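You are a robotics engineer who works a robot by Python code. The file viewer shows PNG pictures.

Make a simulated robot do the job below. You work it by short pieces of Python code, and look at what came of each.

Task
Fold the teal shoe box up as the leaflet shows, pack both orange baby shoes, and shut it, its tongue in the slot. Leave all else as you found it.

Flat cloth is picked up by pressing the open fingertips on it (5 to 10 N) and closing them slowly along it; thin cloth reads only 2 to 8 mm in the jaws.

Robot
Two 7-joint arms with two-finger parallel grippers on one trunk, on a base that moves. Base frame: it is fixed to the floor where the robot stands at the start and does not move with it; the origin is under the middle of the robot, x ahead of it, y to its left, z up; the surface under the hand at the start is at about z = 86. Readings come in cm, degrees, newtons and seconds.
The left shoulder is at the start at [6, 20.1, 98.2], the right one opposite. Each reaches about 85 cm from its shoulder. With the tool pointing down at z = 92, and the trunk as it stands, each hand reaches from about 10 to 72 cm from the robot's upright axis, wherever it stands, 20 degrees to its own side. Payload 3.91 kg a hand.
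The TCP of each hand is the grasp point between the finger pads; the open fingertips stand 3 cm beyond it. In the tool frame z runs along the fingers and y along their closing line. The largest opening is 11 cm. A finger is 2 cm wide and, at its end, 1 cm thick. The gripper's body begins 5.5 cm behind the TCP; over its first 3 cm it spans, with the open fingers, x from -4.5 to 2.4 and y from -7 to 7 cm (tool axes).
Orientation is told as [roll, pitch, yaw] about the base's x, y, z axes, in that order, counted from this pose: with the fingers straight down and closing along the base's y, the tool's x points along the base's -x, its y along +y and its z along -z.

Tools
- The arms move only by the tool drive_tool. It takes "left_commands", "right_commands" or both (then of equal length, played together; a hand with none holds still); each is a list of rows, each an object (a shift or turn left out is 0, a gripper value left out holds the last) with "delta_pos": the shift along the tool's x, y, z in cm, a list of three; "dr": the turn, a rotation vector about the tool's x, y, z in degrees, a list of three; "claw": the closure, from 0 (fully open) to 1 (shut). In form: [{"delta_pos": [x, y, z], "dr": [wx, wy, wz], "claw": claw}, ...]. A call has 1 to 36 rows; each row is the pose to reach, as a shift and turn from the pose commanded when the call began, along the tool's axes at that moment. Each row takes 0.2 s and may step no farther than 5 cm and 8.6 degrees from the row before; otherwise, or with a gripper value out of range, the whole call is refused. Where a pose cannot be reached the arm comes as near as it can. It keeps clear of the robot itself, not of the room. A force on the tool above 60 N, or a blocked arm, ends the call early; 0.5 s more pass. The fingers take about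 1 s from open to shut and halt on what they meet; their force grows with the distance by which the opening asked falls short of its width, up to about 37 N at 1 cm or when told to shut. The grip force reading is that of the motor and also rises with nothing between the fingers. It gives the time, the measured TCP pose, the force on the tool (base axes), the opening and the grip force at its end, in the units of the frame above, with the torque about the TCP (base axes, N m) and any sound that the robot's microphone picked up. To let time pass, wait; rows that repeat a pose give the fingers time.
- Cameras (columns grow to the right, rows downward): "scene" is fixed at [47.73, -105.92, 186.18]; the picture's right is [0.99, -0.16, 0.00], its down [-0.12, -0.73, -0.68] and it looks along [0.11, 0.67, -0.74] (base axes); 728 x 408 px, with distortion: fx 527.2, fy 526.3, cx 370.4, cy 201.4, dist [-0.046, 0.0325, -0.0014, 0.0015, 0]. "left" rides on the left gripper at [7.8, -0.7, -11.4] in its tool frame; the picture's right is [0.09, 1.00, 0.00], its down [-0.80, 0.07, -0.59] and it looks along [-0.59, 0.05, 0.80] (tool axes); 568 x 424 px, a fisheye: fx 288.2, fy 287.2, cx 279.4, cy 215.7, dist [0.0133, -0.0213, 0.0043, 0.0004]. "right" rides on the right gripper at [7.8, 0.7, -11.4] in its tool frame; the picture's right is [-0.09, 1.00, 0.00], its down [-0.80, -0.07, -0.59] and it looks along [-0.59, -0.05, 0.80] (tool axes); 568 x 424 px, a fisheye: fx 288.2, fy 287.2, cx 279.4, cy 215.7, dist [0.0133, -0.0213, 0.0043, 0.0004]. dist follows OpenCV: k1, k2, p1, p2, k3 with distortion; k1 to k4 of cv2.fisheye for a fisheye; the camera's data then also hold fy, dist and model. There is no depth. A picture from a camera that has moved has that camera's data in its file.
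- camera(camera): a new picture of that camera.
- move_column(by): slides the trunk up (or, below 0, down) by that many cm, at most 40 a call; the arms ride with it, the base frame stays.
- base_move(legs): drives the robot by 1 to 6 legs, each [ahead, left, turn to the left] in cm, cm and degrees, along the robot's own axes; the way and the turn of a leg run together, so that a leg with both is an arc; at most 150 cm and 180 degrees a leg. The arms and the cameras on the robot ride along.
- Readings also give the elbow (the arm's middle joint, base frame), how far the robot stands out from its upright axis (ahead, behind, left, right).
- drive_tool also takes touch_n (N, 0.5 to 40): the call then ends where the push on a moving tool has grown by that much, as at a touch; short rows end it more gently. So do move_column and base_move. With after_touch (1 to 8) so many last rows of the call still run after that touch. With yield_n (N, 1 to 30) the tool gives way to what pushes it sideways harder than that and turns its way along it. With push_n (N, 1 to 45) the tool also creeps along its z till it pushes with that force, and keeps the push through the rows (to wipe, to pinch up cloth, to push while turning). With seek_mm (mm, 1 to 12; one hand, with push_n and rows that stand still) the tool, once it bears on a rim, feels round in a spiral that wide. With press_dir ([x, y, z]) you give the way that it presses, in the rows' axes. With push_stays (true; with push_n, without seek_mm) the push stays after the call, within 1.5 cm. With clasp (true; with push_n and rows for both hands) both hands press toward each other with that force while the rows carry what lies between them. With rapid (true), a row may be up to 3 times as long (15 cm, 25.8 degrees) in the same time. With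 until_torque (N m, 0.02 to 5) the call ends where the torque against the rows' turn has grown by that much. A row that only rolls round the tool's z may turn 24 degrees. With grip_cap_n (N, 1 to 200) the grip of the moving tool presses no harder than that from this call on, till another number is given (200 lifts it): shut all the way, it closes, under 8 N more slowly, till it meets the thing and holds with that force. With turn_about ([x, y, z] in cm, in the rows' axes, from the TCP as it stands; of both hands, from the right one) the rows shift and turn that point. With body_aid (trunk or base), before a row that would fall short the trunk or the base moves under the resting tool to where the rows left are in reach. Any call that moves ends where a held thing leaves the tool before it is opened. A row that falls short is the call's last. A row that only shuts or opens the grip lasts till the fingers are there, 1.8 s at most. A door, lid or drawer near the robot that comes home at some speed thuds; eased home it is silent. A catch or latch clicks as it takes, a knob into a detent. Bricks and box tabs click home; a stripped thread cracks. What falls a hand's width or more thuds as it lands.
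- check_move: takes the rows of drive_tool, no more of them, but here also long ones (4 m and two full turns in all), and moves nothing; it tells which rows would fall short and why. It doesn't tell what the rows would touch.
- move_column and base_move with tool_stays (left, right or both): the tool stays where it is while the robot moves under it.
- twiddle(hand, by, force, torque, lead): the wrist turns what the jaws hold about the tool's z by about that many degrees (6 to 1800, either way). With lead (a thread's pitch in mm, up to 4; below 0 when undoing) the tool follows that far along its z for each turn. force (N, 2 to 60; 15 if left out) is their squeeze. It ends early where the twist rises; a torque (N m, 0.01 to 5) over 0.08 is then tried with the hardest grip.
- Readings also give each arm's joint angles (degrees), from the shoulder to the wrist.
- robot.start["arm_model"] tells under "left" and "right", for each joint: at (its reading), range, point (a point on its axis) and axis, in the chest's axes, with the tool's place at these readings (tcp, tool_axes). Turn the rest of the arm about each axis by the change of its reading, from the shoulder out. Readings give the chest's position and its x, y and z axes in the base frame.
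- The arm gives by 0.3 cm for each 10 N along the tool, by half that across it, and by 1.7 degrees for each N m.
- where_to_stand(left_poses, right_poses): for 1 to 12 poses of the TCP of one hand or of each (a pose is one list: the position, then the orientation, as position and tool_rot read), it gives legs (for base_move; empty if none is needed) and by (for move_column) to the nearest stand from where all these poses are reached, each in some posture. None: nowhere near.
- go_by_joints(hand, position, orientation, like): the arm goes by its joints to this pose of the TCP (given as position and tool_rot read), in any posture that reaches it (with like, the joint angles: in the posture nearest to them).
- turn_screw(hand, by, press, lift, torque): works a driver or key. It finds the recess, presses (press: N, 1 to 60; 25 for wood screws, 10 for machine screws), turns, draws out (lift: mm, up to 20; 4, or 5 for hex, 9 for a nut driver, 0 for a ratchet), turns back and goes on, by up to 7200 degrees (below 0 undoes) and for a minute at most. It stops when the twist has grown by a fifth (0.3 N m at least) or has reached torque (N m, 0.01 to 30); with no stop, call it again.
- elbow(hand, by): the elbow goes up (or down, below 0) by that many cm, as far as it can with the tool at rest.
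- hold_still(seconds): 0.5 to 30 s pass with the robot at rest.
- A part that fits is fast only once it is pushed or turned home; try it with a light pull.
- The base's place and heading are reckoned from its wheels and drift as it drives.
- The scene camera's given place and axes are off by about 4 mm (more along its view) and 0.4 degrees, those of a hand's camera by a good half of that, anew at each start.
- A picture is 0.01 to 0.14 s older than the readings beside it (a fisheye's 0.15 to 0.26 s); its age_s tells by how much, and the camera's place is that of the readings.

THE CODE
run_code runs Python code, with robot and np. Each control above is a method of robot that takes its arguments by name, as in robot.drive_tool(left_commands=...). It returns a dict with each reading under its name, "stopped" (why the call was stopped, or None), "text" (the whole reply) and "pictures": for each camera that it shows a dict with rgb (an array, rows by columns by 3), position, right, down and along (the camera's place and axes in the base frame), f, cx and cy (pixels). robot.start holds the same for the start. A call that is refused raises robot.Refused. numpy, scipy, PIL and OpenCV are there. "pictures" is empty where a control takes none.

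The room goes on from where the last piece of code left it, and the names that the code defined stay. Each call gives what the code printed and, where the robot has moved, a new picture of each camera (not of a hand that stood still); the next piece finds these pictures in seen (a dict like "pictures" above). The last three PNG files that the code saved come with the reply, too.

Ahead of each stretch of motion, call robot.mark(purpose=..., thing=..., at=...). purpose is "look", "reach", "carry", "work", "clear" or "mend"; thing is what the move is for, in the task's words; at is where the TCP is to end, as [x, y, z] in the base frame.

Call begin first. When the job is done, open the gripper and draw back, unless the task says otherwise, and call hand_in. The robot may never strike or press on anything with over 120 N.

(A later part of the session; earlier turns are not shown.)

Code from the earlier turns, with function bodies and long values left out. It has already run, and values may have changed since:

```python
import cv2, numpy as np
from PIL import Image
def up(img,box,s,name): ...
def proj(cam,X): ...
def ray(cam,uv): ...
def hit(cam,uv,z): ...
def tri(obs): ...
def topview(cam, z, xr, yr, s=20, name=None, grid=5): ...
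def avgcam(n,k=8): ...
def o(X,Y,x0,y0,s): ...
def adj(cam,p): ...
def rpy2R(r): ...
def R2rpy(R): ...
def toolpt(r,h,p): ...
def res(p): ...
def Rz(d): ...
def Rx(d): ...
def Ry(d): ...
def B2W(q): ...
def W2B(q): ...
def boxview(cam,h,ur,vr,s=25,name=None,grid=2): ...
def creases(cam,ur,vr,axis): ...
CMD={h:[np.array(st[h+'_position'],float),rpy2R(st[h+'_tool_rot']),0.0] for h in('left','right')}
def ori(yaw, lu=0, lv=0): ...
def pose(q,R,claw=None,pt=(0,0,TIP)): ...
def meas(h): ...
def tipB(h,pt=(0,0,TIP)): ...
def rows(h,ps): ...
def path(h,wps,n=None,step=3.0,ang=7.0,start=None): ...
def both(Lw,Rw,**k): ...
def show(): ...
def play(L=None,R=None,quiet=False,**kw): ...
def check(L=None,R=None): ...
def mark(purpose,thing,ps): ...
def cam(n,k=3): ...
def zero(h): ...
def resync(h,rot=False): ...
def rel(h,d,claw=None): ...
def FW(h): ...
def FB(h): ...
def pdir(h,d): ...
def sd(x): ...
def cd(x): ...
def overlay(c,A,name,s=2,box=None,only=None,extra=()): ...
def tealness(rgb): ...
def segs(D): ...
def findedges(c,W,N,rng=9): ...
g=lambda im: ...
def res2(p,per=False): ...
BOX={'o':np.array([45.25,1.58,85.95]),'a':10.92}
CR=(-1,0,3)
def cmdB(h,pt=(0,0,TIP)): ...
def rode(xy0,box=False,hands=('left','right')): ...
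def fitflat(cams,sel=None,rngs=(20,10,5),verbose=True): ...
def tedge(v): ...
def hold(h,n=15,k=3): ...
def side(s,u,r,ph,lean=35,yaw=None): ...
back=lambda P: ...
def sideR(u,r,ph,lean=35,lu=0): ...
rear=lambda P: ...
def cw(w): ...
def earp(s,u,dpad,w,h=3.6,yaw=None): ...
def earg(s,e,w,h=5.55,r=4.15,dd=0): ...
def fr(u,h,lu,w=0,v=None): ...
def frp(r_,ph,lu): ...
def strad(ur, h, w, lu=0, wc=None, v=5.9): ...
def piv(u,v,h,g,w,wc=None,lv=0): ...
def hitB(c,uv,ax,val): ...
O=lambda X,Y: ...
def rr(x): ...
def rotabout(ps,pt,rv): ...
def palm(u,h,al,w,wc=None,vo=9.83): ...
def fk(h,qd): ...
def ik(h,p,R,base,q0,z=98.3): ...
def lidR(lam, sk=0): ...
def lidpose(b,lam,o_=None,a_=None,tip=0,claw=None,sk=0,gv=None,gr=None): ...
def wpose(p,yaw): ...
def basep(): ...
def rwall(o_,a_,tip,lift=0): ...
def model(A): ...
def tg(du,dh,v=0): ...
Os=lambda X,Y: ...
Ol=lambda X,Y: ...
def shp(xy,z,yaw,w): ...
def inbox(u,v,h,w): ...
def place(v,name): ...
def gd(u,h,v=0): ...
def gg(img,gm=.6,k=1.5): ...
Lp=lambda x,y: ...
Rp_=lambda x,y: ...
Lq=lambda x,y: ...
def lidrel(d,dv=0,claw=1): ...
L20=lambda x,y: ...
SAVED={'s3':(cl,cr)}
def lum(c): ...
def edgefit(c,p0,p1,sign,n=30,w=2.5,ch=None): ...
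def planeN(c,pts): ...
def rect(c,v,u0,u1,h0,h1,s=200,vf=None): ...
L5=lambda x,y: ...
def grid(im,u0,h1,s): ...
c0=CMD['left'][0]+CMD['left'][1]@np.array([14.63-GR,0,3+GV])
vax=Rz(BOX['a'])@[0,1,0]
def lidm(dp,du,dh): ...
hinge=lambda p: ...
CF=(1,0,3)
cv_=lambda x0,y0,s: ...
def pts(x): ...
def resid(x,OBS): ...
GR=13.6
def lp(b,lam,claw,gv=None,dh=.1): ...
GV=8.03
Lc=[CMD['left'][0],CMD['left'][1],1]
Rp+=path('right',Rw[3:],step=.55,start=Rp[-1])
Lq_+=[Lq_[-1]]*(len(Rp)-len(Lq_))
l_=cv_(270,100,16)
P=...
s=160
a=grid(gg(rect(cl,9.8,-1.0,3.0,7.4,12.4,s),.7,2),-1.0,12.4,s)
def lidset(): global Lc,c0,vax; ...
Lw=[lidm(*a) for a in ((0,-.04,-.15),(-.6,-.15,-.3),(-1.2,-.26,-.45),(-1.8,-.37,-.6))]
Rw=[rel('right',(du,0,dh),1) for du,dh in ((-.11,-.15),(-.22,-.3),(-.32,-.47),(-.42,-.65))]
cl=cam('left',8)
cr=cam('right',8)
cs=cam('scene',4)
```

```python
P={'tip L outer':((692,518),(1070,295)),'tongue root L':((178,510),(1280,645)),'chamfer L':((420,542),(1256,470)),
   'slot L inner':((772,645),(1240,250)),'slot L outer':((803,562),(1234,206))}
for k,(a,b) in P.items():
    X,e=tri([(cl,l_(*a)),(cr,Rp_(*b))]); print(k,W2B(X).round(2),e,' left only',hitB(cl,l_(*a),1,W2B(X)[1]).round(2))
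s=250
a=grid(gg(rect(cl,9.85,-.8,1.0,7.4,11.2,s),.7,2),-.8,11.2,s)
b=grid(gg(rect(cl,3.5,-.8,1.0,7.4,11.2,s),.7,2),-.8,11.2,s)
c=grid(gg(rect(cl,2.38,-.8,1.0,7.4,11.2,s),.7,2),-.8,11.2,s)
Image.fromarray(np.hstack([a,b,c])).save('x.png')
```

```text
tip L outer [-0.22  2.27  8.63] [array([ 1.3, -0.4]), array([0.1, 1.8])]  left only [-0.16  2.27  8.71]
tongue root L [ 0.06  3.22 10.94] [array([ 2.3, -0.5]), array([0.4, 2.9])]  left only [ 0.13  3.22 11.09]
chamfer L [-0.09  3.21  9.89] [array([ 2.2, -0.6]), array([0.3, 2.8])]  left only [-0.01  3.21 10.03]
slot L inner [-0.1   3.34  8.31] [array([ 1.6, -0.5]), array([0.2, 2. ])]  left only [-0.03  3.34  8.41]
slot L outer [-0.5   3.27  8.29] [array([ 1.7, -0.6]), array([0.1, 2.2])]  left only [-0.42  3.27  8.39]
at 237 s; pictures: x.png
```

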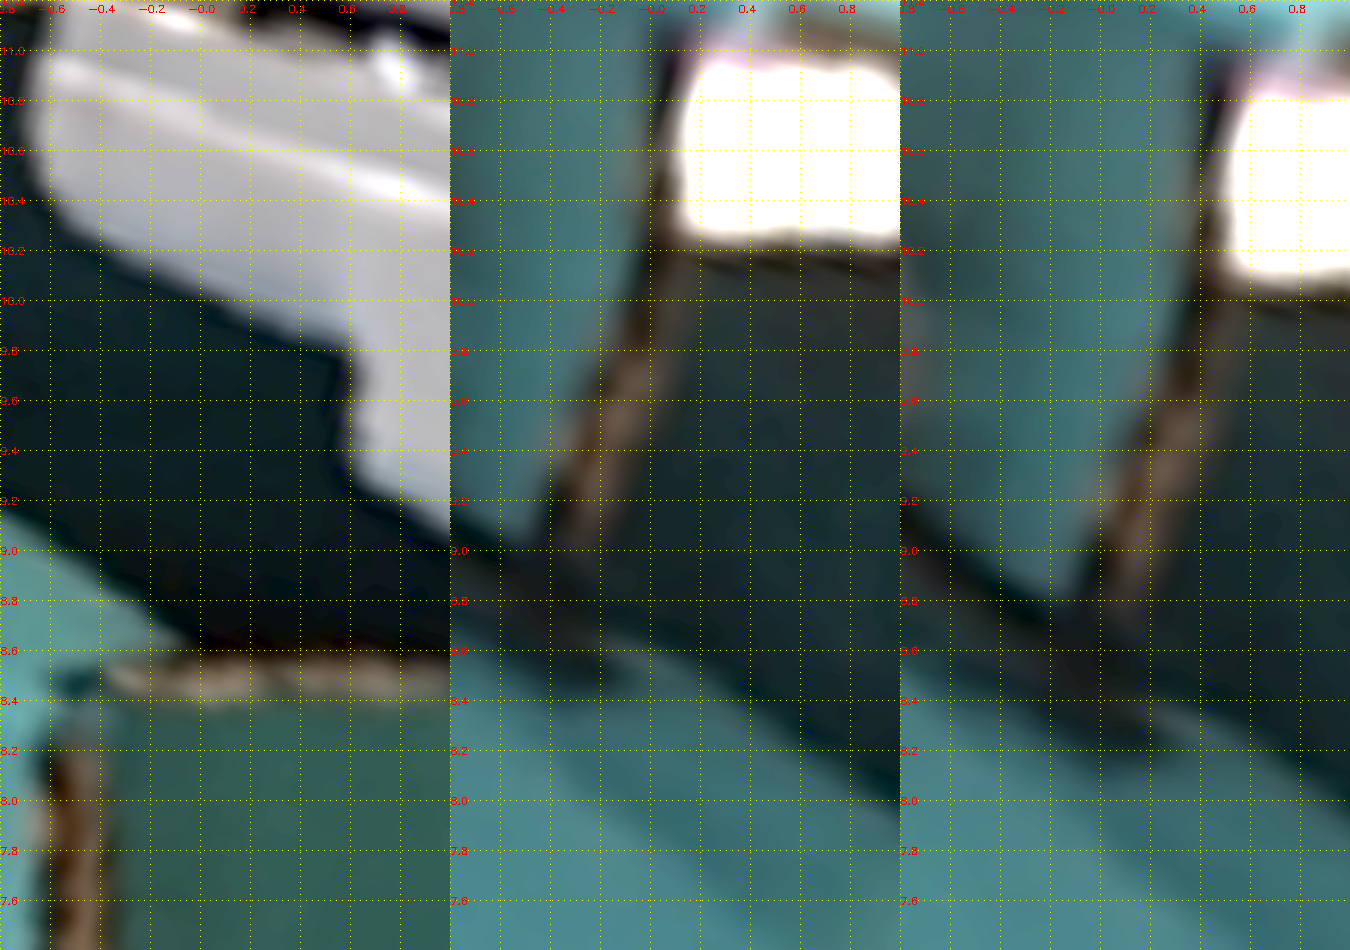

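```python
lidset()
dhs=(.08,.18,.28,.38,.48,.62,.82,1.02)
Lw=[lidm(-d*3.9,-d*.17-max(0,d-.5)*.15,-d) for d in dhs]
Rw=[rel('right',(du,0,dh),1) for du,dh in ((-.1,-.07),(-.16,-.15),(-.19,-.2),(-.21,-.2),(-.24,-.2),(-.28,-.2),(-.36,-.15),(-.48,-.05))]
mark('work','lower the lid, tongue into the slot',Lw[-1])
r=play(L=Lw,R=Rw,touch_n=9)
print(tipB('right',CR), tipB('left',(14.63-GR,0,3+GV)))
cl=cam('left',8); cr=cam('right',8); cs=cam('scene',4)
up(gg(cl['rgb']),(250,80,380,230),7,'l.png')
up(gg(cr['rgb']),(215,130,475,250),5,'r.png')
up(g(cs['rgb']),(210,90,340,210),8,'s.png')
```

```text
t 239.1 stopped: stopped in row 8 (left hand): the force on the tool changed by as much as was asked; the commanded pose now lies on the row's line, as far along as the tool got {'stopped in row 8 (left hand)': "the force on the tool changed by as much as was asked; the commanded pose now lies on the row's line, as far along as the tool got"}
  l tipB [ 1.4   8.22 10.46] rot [-90.0, 8.2, 17.3] F [ 1.14  1.01 -0.6 ] M [-0.02  0.09  0.05] w 0.18 err [ 0.02  0.03 -0.01]
  r tipB [-1.15 -0.2   8.36] rot [0.1, -25.3, 16.8] F [-1.63  0.49 -0.1 ] M [ 0.03  0.01 -0.01] w 0.0 err [-0.03  0.01  0.01]
[-0.25 -0.2   8.79] [ 0.44  0.19 10.61]
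at 239 s; pictures: scene, right, left, l.png, r.png, s.png
```

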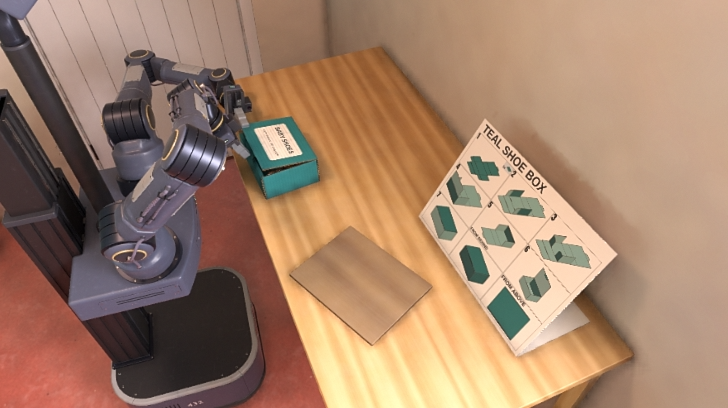

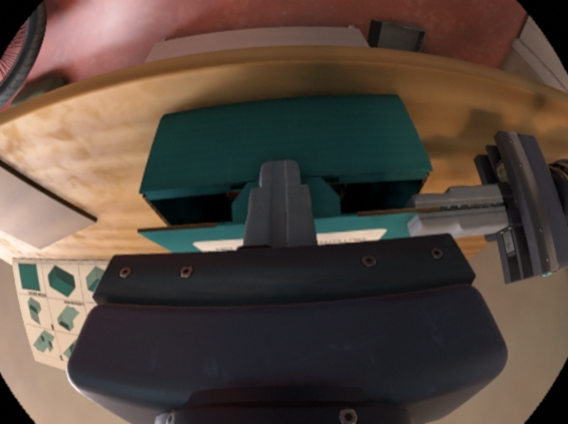

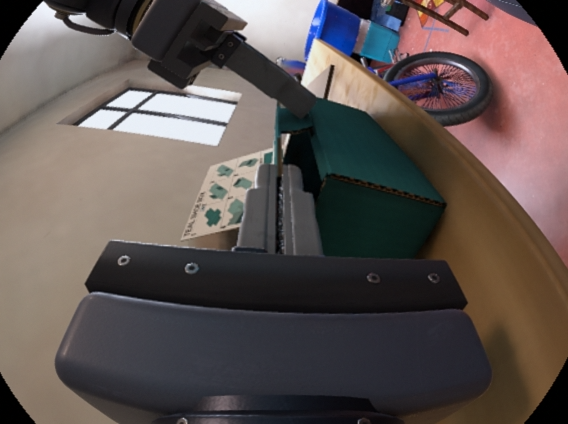

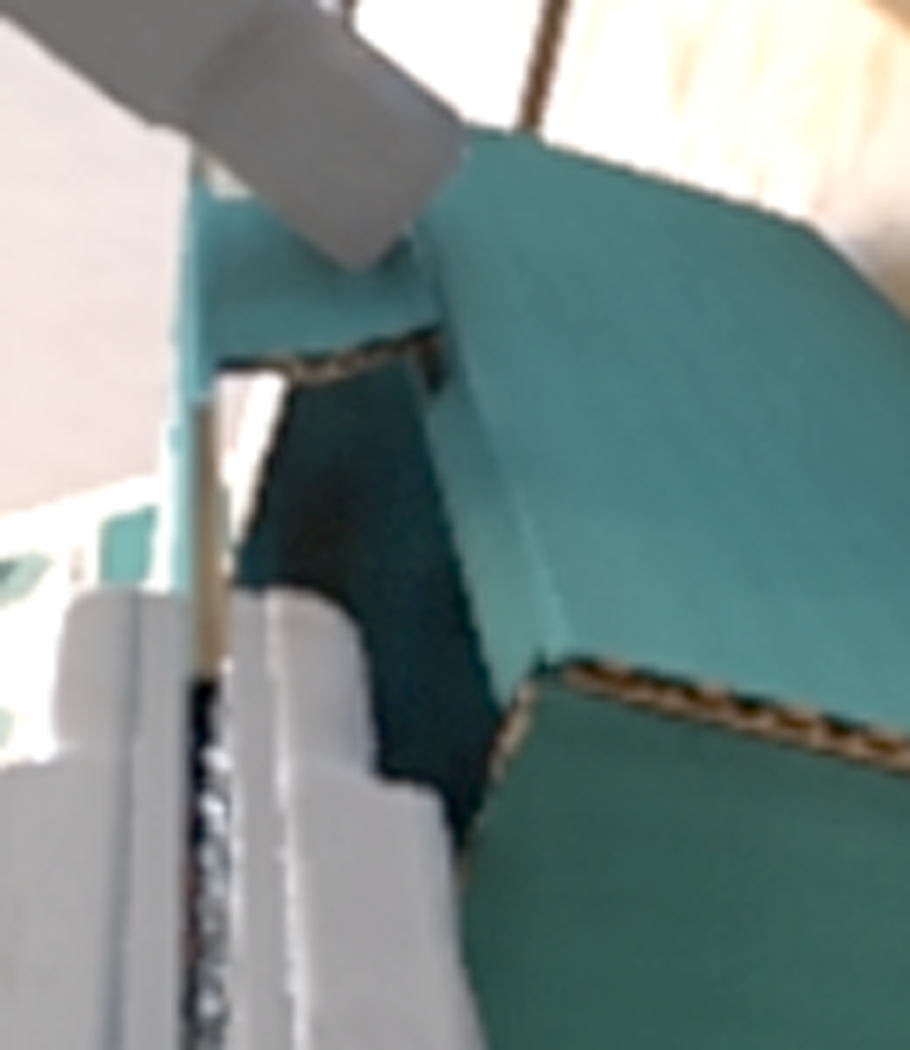

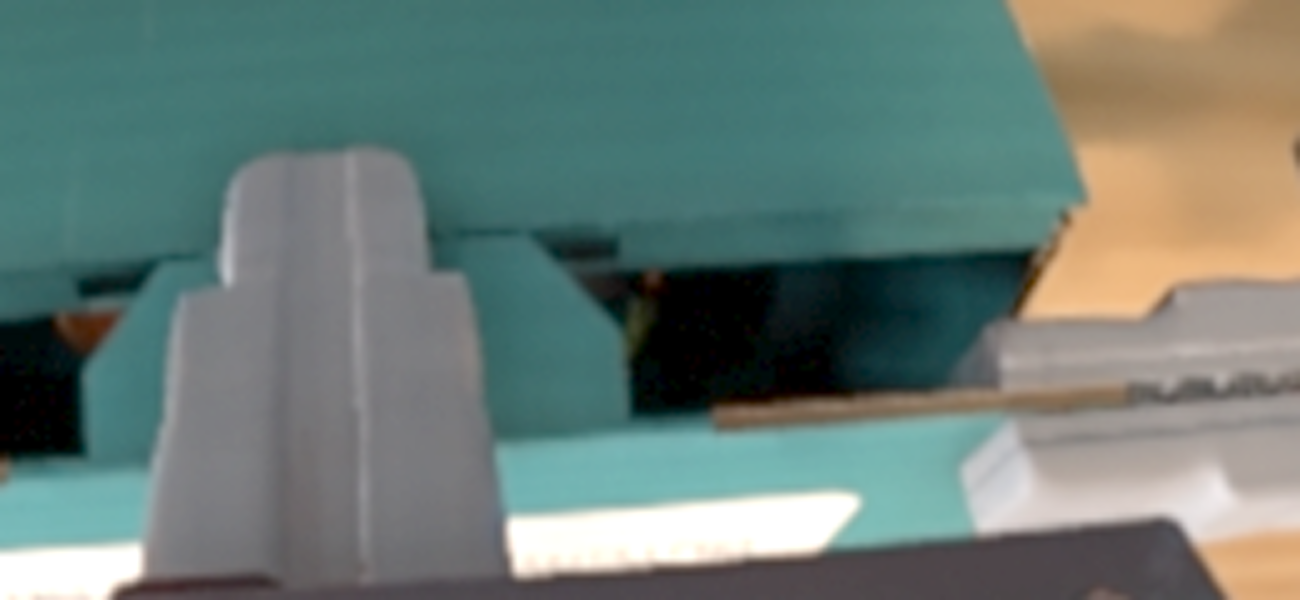

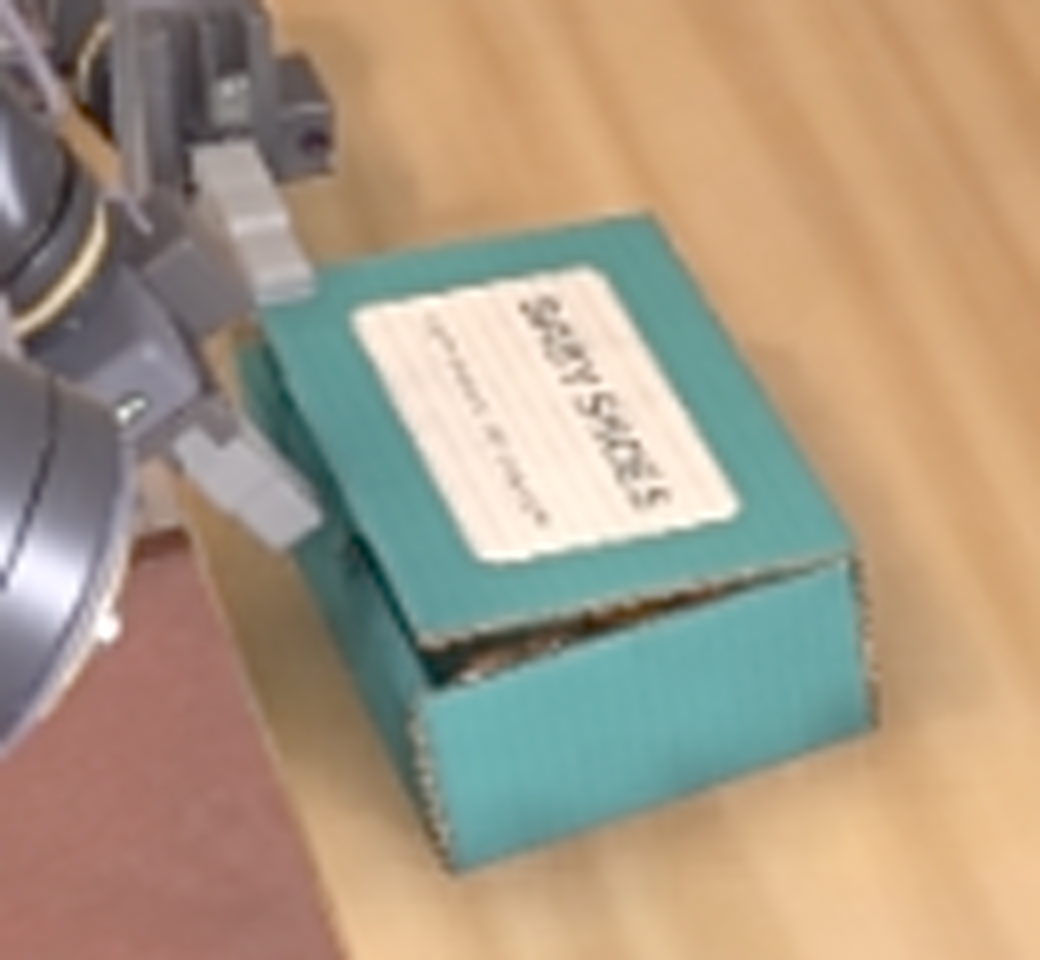

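```python
cl=cam('left',16); cr=cam('right',16); SAVED['s7']=(cl,cr)
up(gg(cl['rgb'],.7,2.0),(275,100,335,150),20,'l.png')
up(gg(cr['rgb'],.7,2.0),(295,165,355,225),16,'r.png')
s=250
a=grid(gg(rect(cl,9.9,-1.0,.8,7.4,11.2,s),.7,2),-1.0,11.2,s)
b=grid(gg(rect(cl,3.5,-1.0,.8,7.4,11.2,s),.7,2),-1.0,11.2,s)
c=grid(gg(rect(cl,2.44,-1.0,.8,7.4,11.2,s),.7,2),-1.0,11.2,s)
Image.fromarray(np.hstack([a,b,c])).save('x.png')
```

```text
at 239 s; pictures: l.png, r.png, x.png
```

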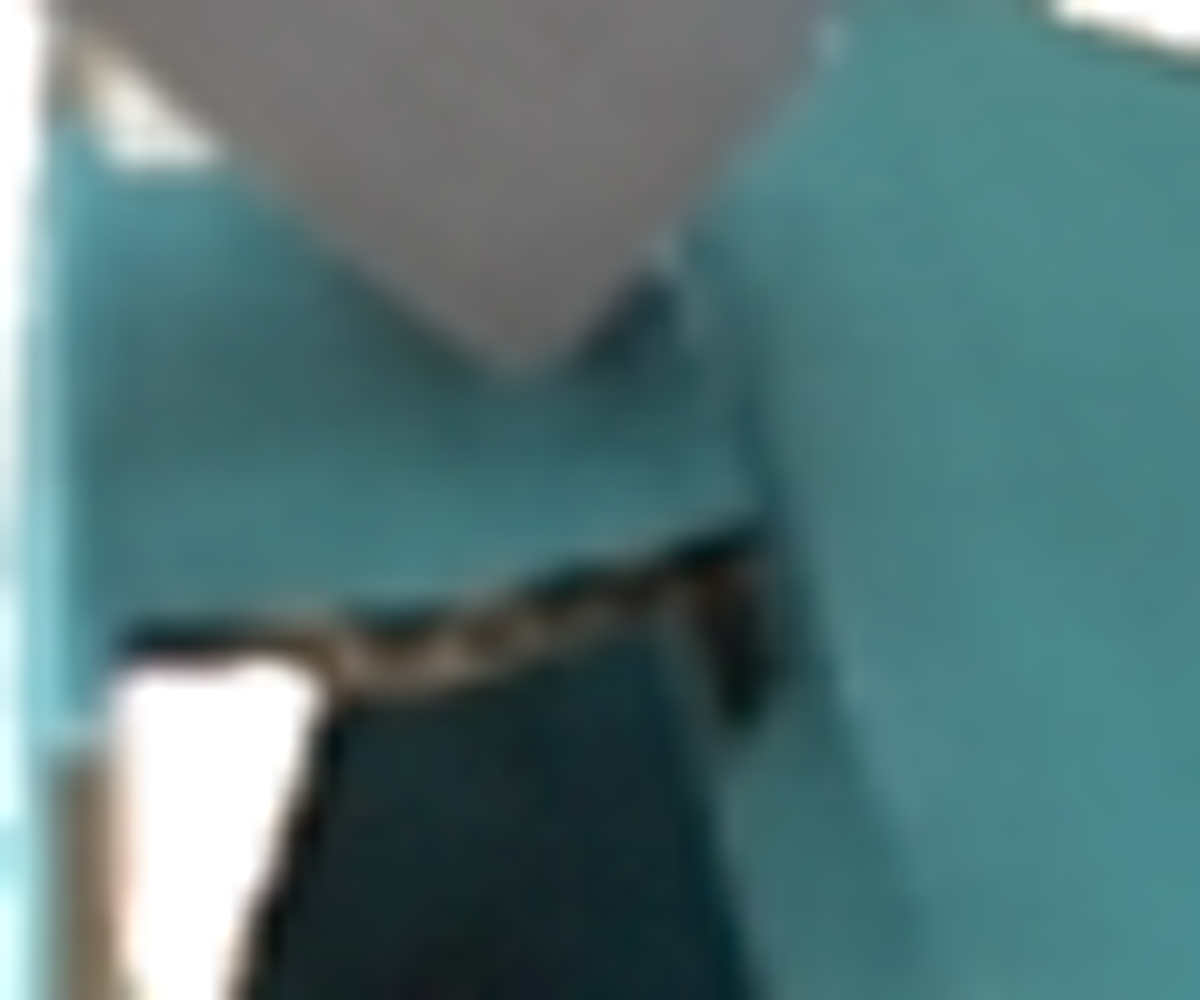

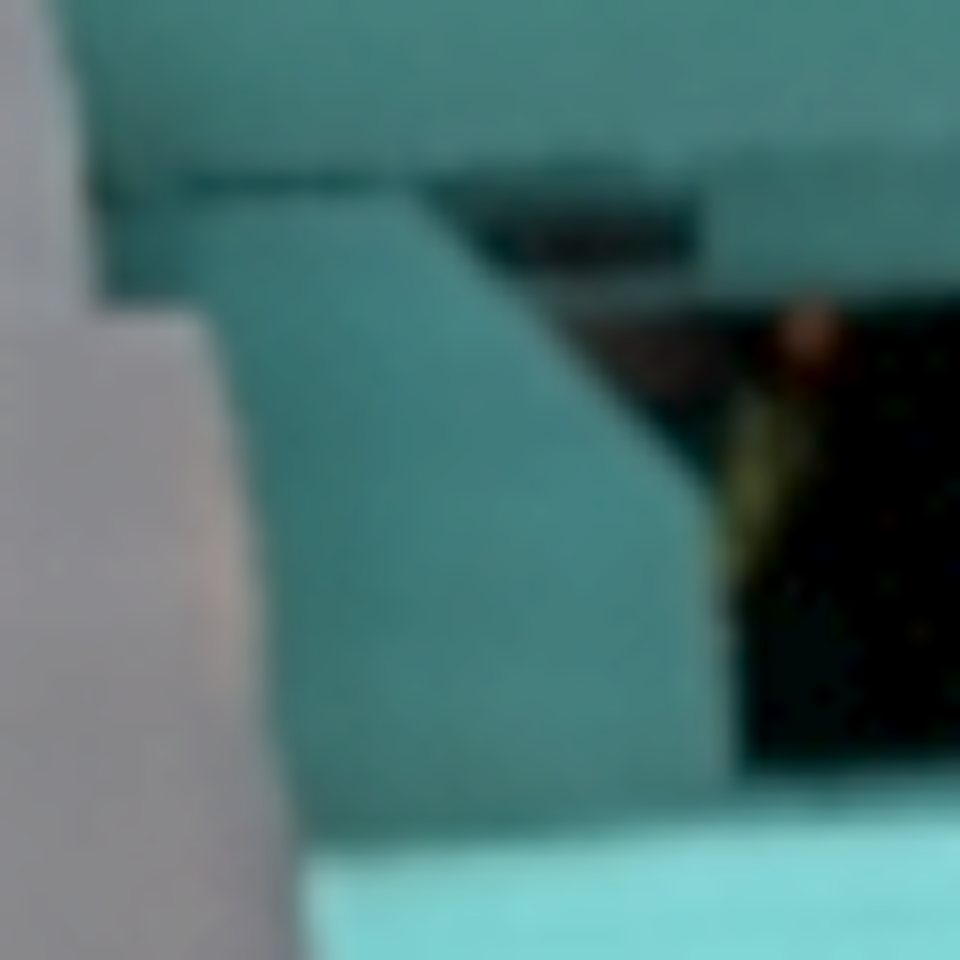

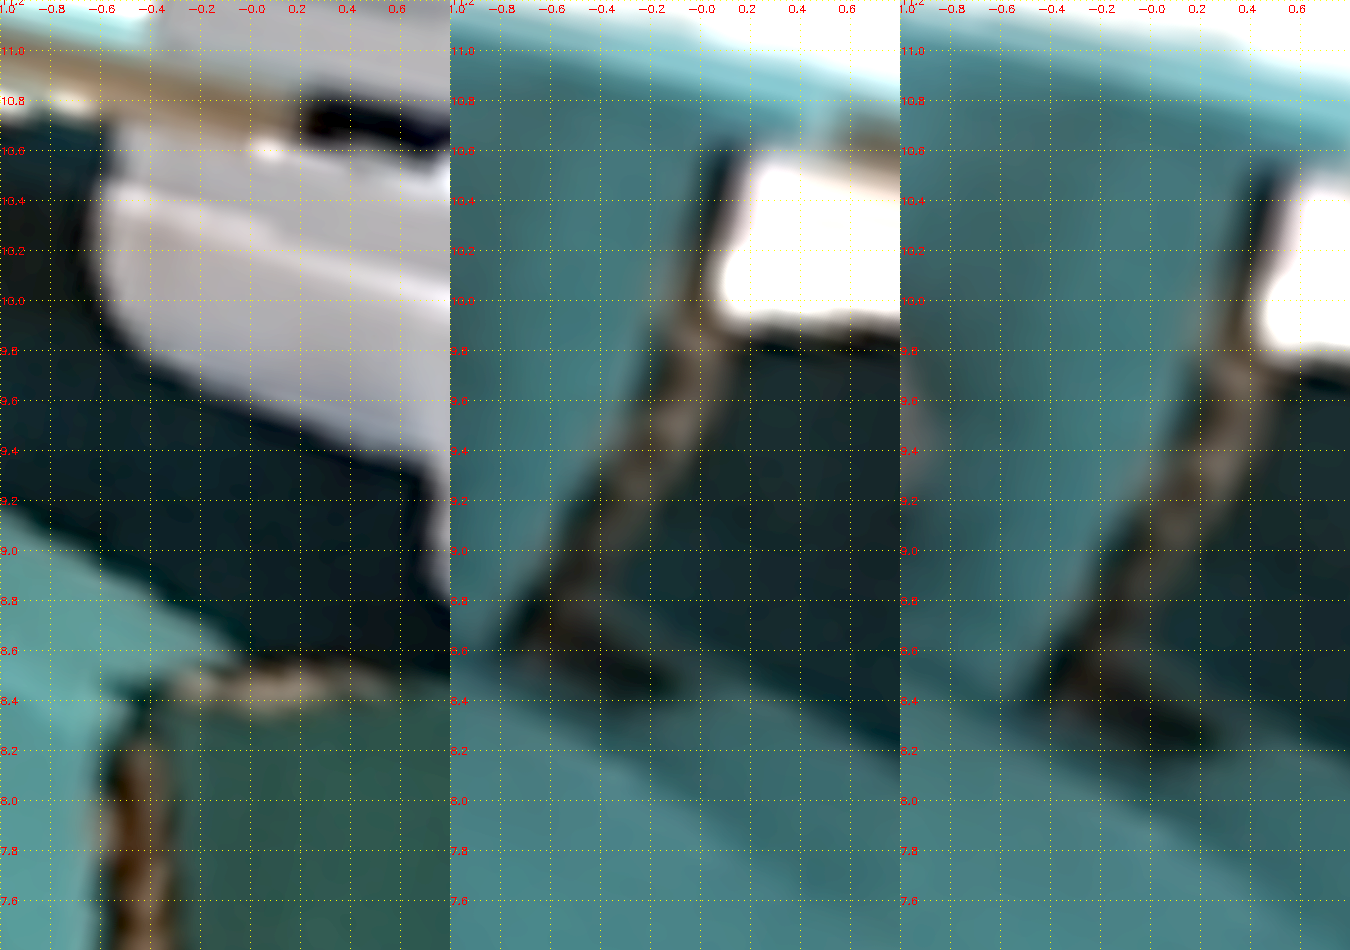

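```python
lidset()
Lw=[lidm(.4,-.03,.05),lidm(.8,-.06,.07),lidm(1.0,-.08,.05)]
Rw=[rel('right',(du,0,.03),1) for du in (.04,.12,.19)]
mark('mend','set the tongue over the slot',Rw[-1])
r=play(L=Lw,R=Rw,touch_n=12)
print(tipB('right',CR), tipB('left',(14.63-GR,0,3+GV)))
cl=cam('left',12); cr=cam('right',12)
up(gg(cl['rgb'],.7,2.0),(275,100,335,150),20,'l.png')
up(gg(cr['rgb'],.7,2.0),(295,165,355,225),16,'r.png')
s=250
a=grid(gg(rect(cl,9.9,-1.0,.8,7.4,11.2,s),.7,2),-1.0,11.2,s)
b=grid(gg(rect(cl,3.5,-1.0,.8,7.4,11.2,s),.7,2),-1.0,11.2,s)
c=grid(gg(rect(cl,2.44,-1.0,.8,7.4,11.2,s),.7,2),-1.0,11.2,s)
Image.fromarray(np.hstack([a,b,c])).save('x.png')
```

```text
t 240.3 stopped: None {}
  l tipB [ 1.25  8.18 10.51] rot [-89.8, 8.6, 17.5] F [ 1.4  -0.22  0.6 ] M [-0.04  0.08  0.19] w 0.18 err [-0.06 -0.02  0.02]
  r tipB [-0.9  -0.11  8.28] rot [0.1, -25.1, 16.9] F [-1.15  0.35  0.4 ] M [-0.02  0.01 -0.02] w 0.0 err [ 0.04  0.1  -0.09]
[ 0.   -0.11  8.71] [ 0.31  0.14 10.64]
at 240 s; pictures: scene, l.png, r.png, x.png
```

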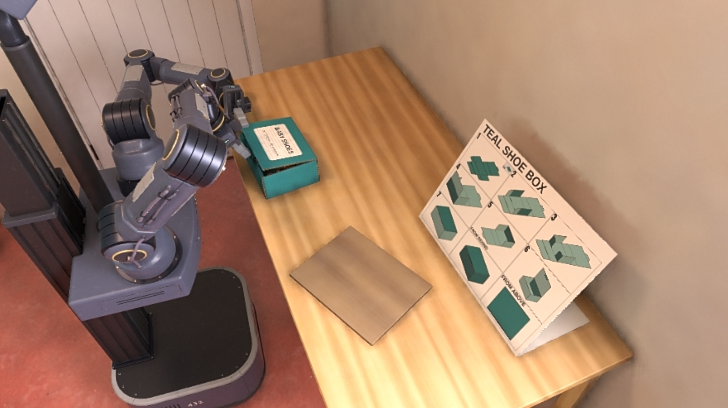

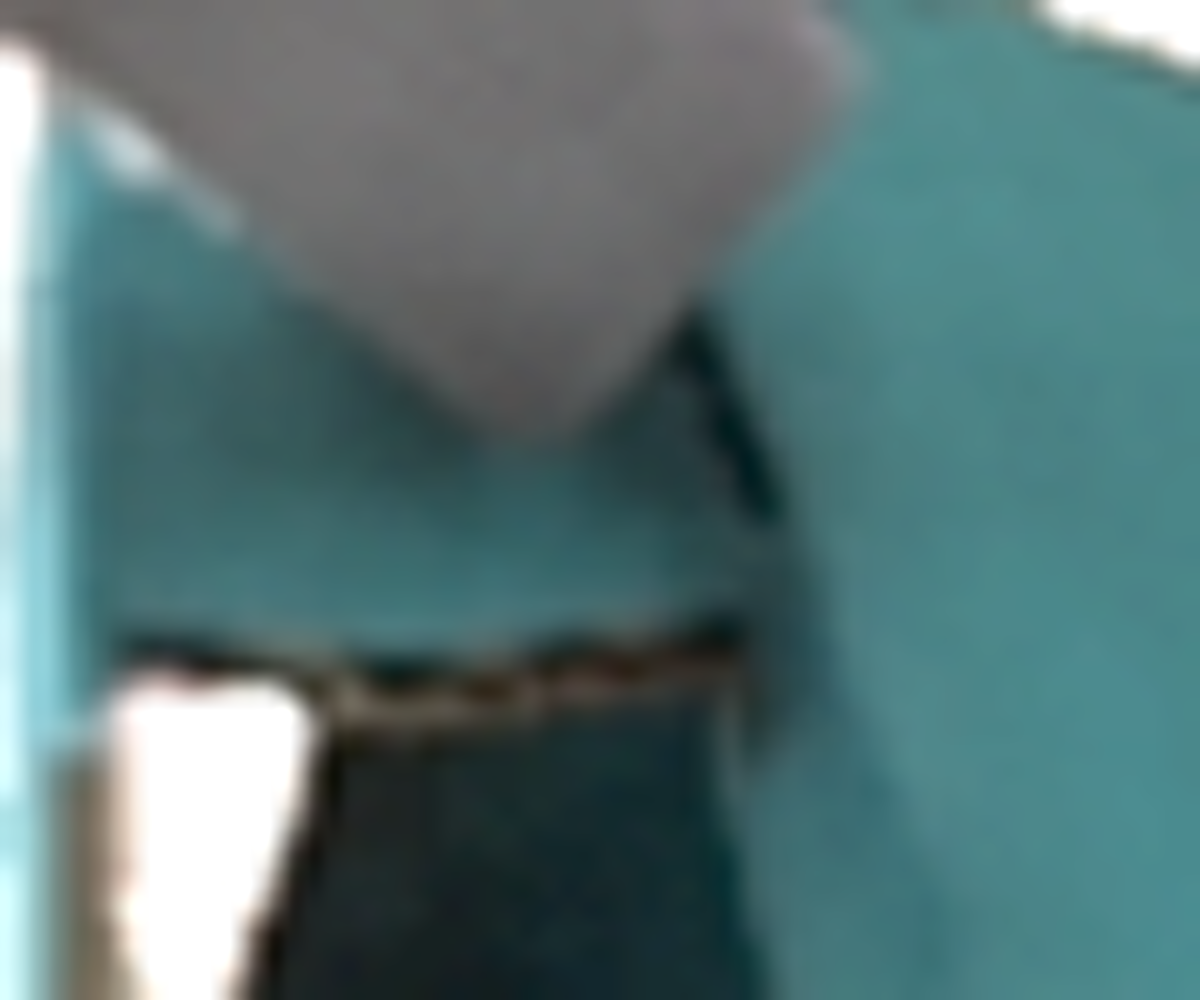

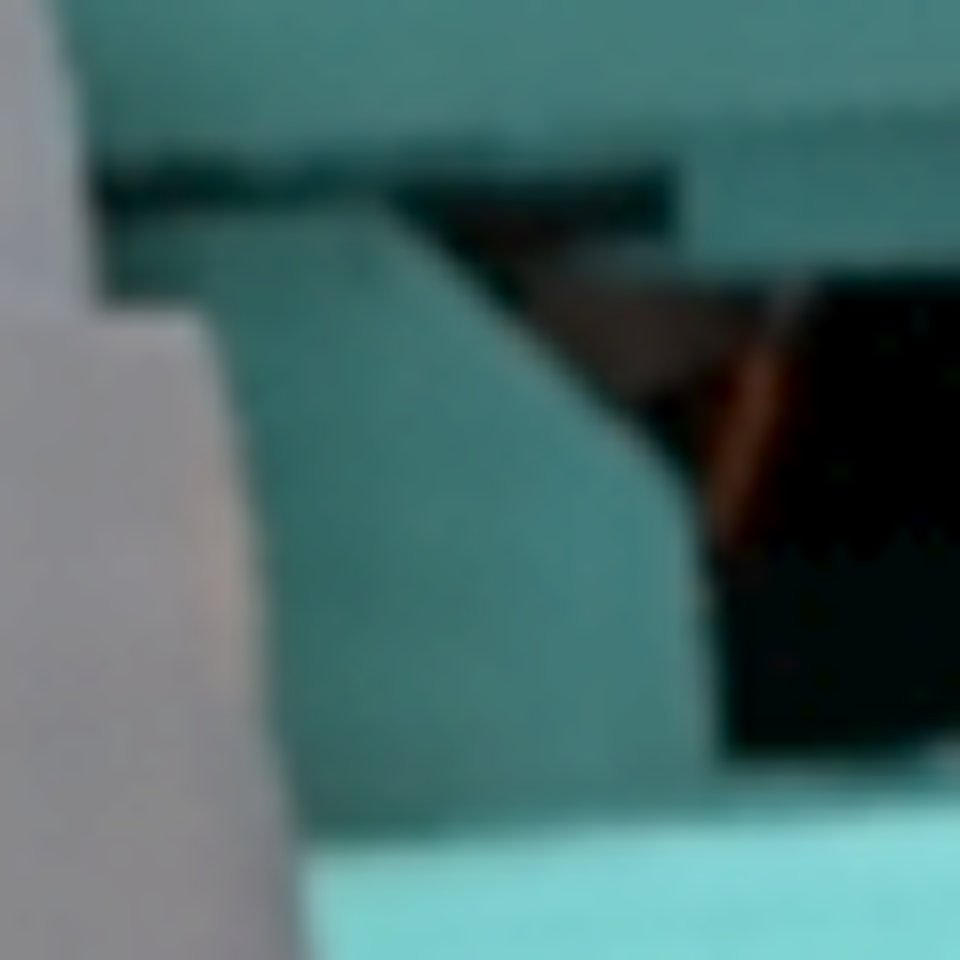

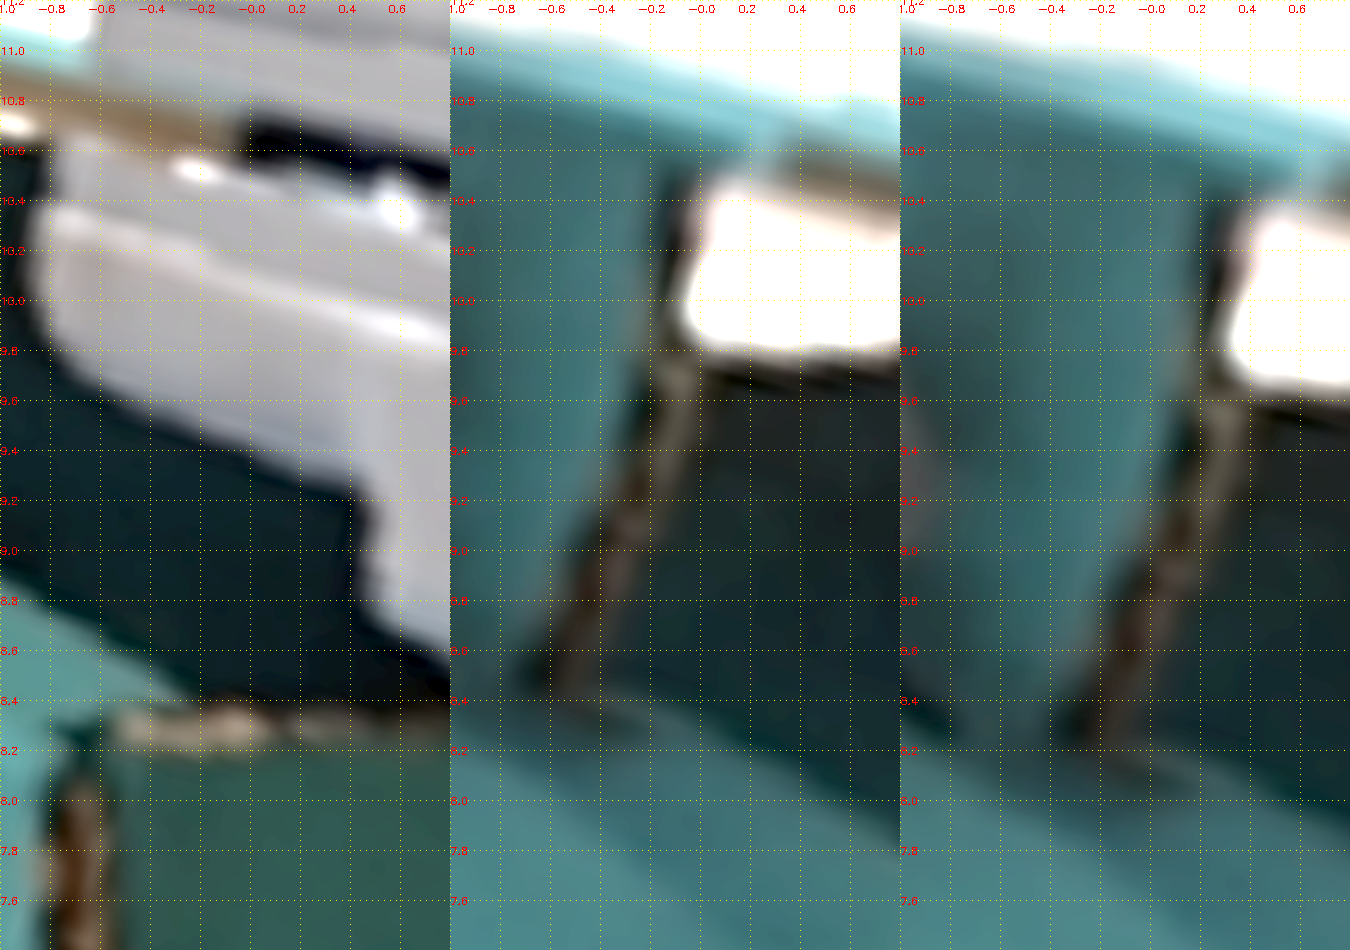

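```python
lidset()
dhs=(.08,.18,.3,.45,.6,.7)
Lw=[lidm(-d*3.7,-d*.15,-d) for d in dhs]
Rw=[rel('right',(du,0,0),1) for du in (-.04,-.04,-.04,-.04,-.05,-.06)]
mark('work','lower the lid, tongue into the slot',Lw[-1])
r=play(L=Lw,R=Rw,touch_n=9)
print(tipB('right',CR), tipB('left',(14.63-GR,0,3+GV)))
cl=cam('left',8); cr=cam('right',8); cs=cam('scene',4)
up(gg(cl['rgb'],.7,2.0),(275,100,335,150),20,'l.png')
up(gg(cr['rgb'],.7,2.0),(295,165,355,225),16,'r.png')
s=200
a=grid(gg(rect(cl,9.9,-1.0,3,7.4,11.2,s),.7,2),-1.0,11.2,s);Image.fromarray(a).save('x.png')
```

```text
t 242.0 stopped: None {}
  l tipB [1.21 8.18 9.78] rot [-90.0, 6.2, 17.2] F [0.66 0.11 0.6 ] M [-0.01  0.1   0.2 ] w 0.18 err [ 0.01 -0.02 -0.07]
  r tipB [-0.91  0.01  8.39] rot [0.1, -25.3, 17.0] F [-1.26 -0.03 -0.1 ] M [ 0.01  0.04 -0.01] w 0.0 err [0.08 0.21 0.01]
[-0.01  0.01  8.82] [0.22 0.14 9.89]
at 242 s; pictures: scene, left, l.png, r.png, x.png
```

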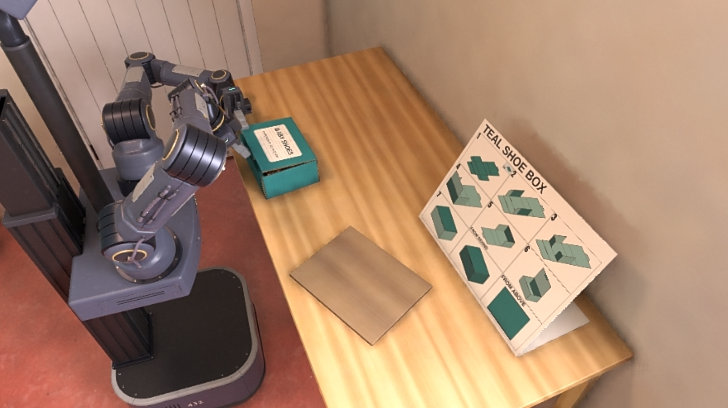

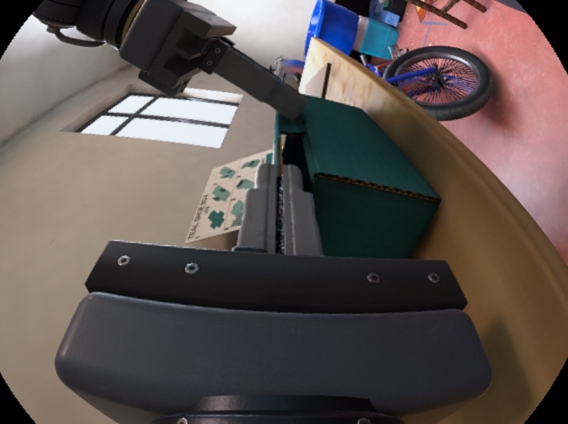

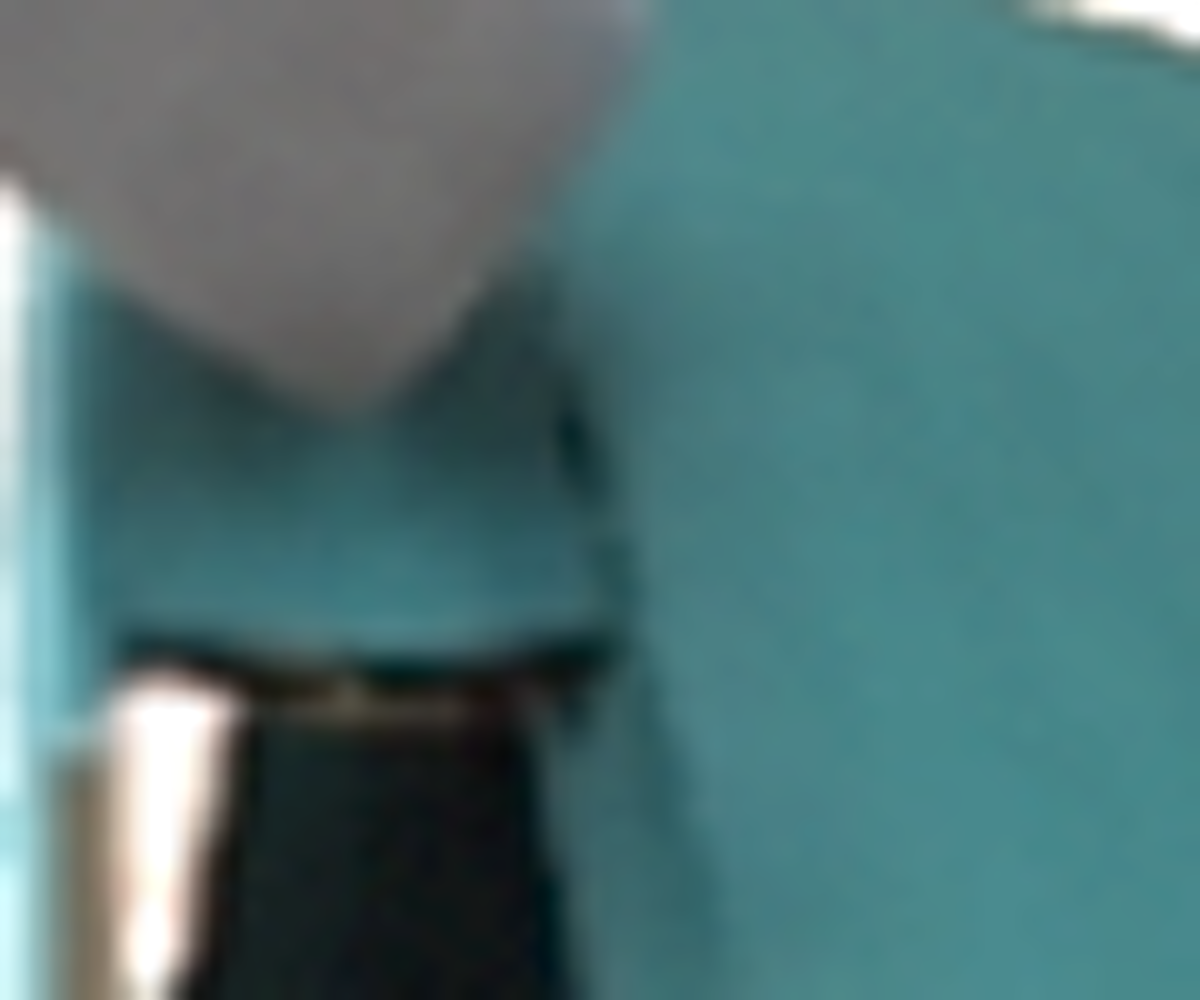

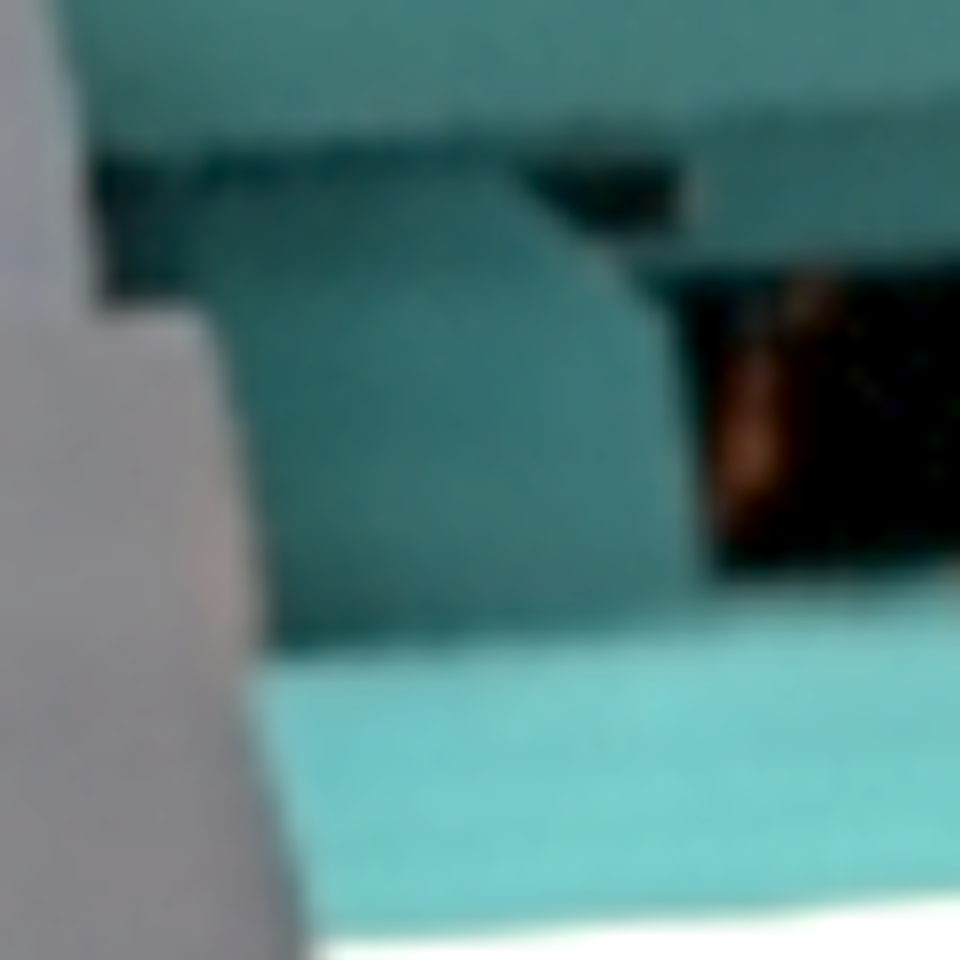

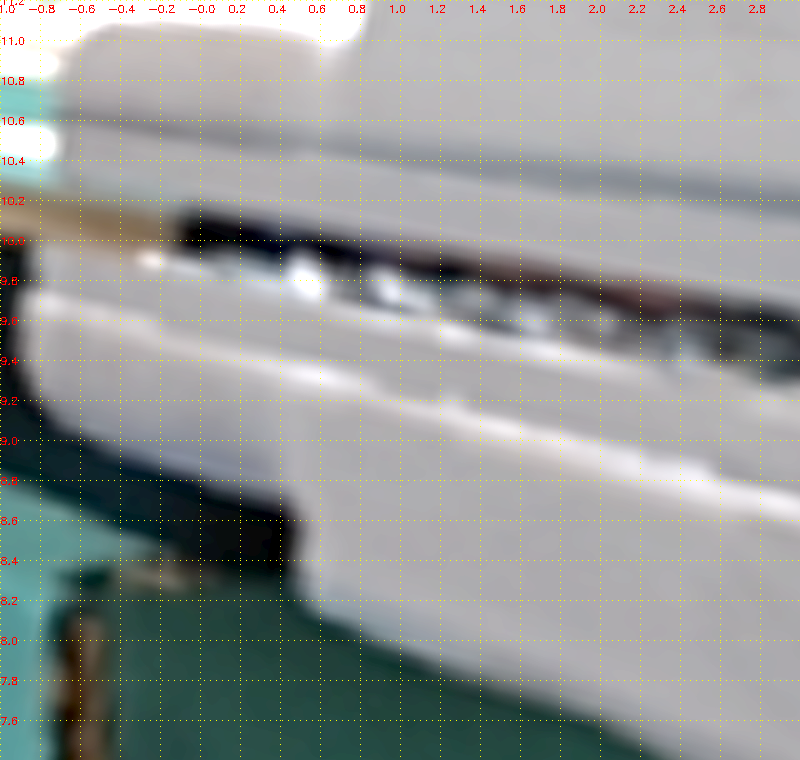

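```python
W=[pose((u,0,h),ori(0,le,0),1,CR) for u,h,le in ((-.5,9.9,-24),(.2,11.25,-21),(3,11.6,-17),(8,11.0,-11),(11.2,10.1,-8),(11.5,9.3,-8))]
Rp=path('right',W,step=1.7); print(len(Rp)); check(None,Rp)
mark('reach','lid of the teal shoe box',W[-1])
r=play(R=Rp)
if not r['stopped']:
    mark('work','hold the lid down',CMD['right'])
    r=play(R=[list(CMD['right'])]*5,push_n=5,push_stays=True,press_dir=pdir('right',(0,0,-1)))
print(tipB('right',CF), tipB('left',(14.63-GR,0,3+GV)))
cl=cam('left',4); cs=cam('scene',4)
up(gg(cl['rgb'],.7,1.6),(200,70,380,240),6,'l.png')
up(g(cs['rgb']),(200,60,350,210),6,'s.png')
s=200
a=grid(gg(rect(cl,9.9,-1.0,3,7.4,11.2,s),.7,2),-1.0,11.2,s);Image.fromarray(a).save('x.png')
```

```text
10
every row is in reach
t 244.5 stopped: None {}
  l tipB [1.16 8.19 9.78] rot [-90.0, 6.1, 16.9] F [-0.11 -0.7   0.5 ] M [ 0.02  0.1  -0.01] w 0.18 err [-0.02  0.   -0.07]
  r tipB [10.62  0.13  9.29] rot [0.0, -8.2, 16.8] F [-0.48  0.15 -0.1 ] M [-0.02  0.01  0.02] w 0.0 err [0.1  0.13 0.13]
t 245.6 stopped: None {'left_mean force': [0.42, 0.07, 0.04], 'right_mean force': [0.49, -0.44, 4.38], 'right_still pressing with': 5}
  l tipB [1.16 8.19 9.77] rot [-90.0, 6.1, 16.9] F [ 0.42 -0.06  0.04] M [0.01 0.11 0.02] w 0.18 err [-0.02  0.   -0.08]
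  r tipB [10.59  0.05  9.17] rot [0.0, -8.3, 16.8] F [ 0.34 -0.56  4.38] M [-0.   -0.01 -0.03] w 0.0 err [ 0.   -0.03  0.13]
[9.6  0.05 9.03] [0.14 0.16 9.88]
at 246 s; pictures: scene, right, l.png, s.png, x.png
```

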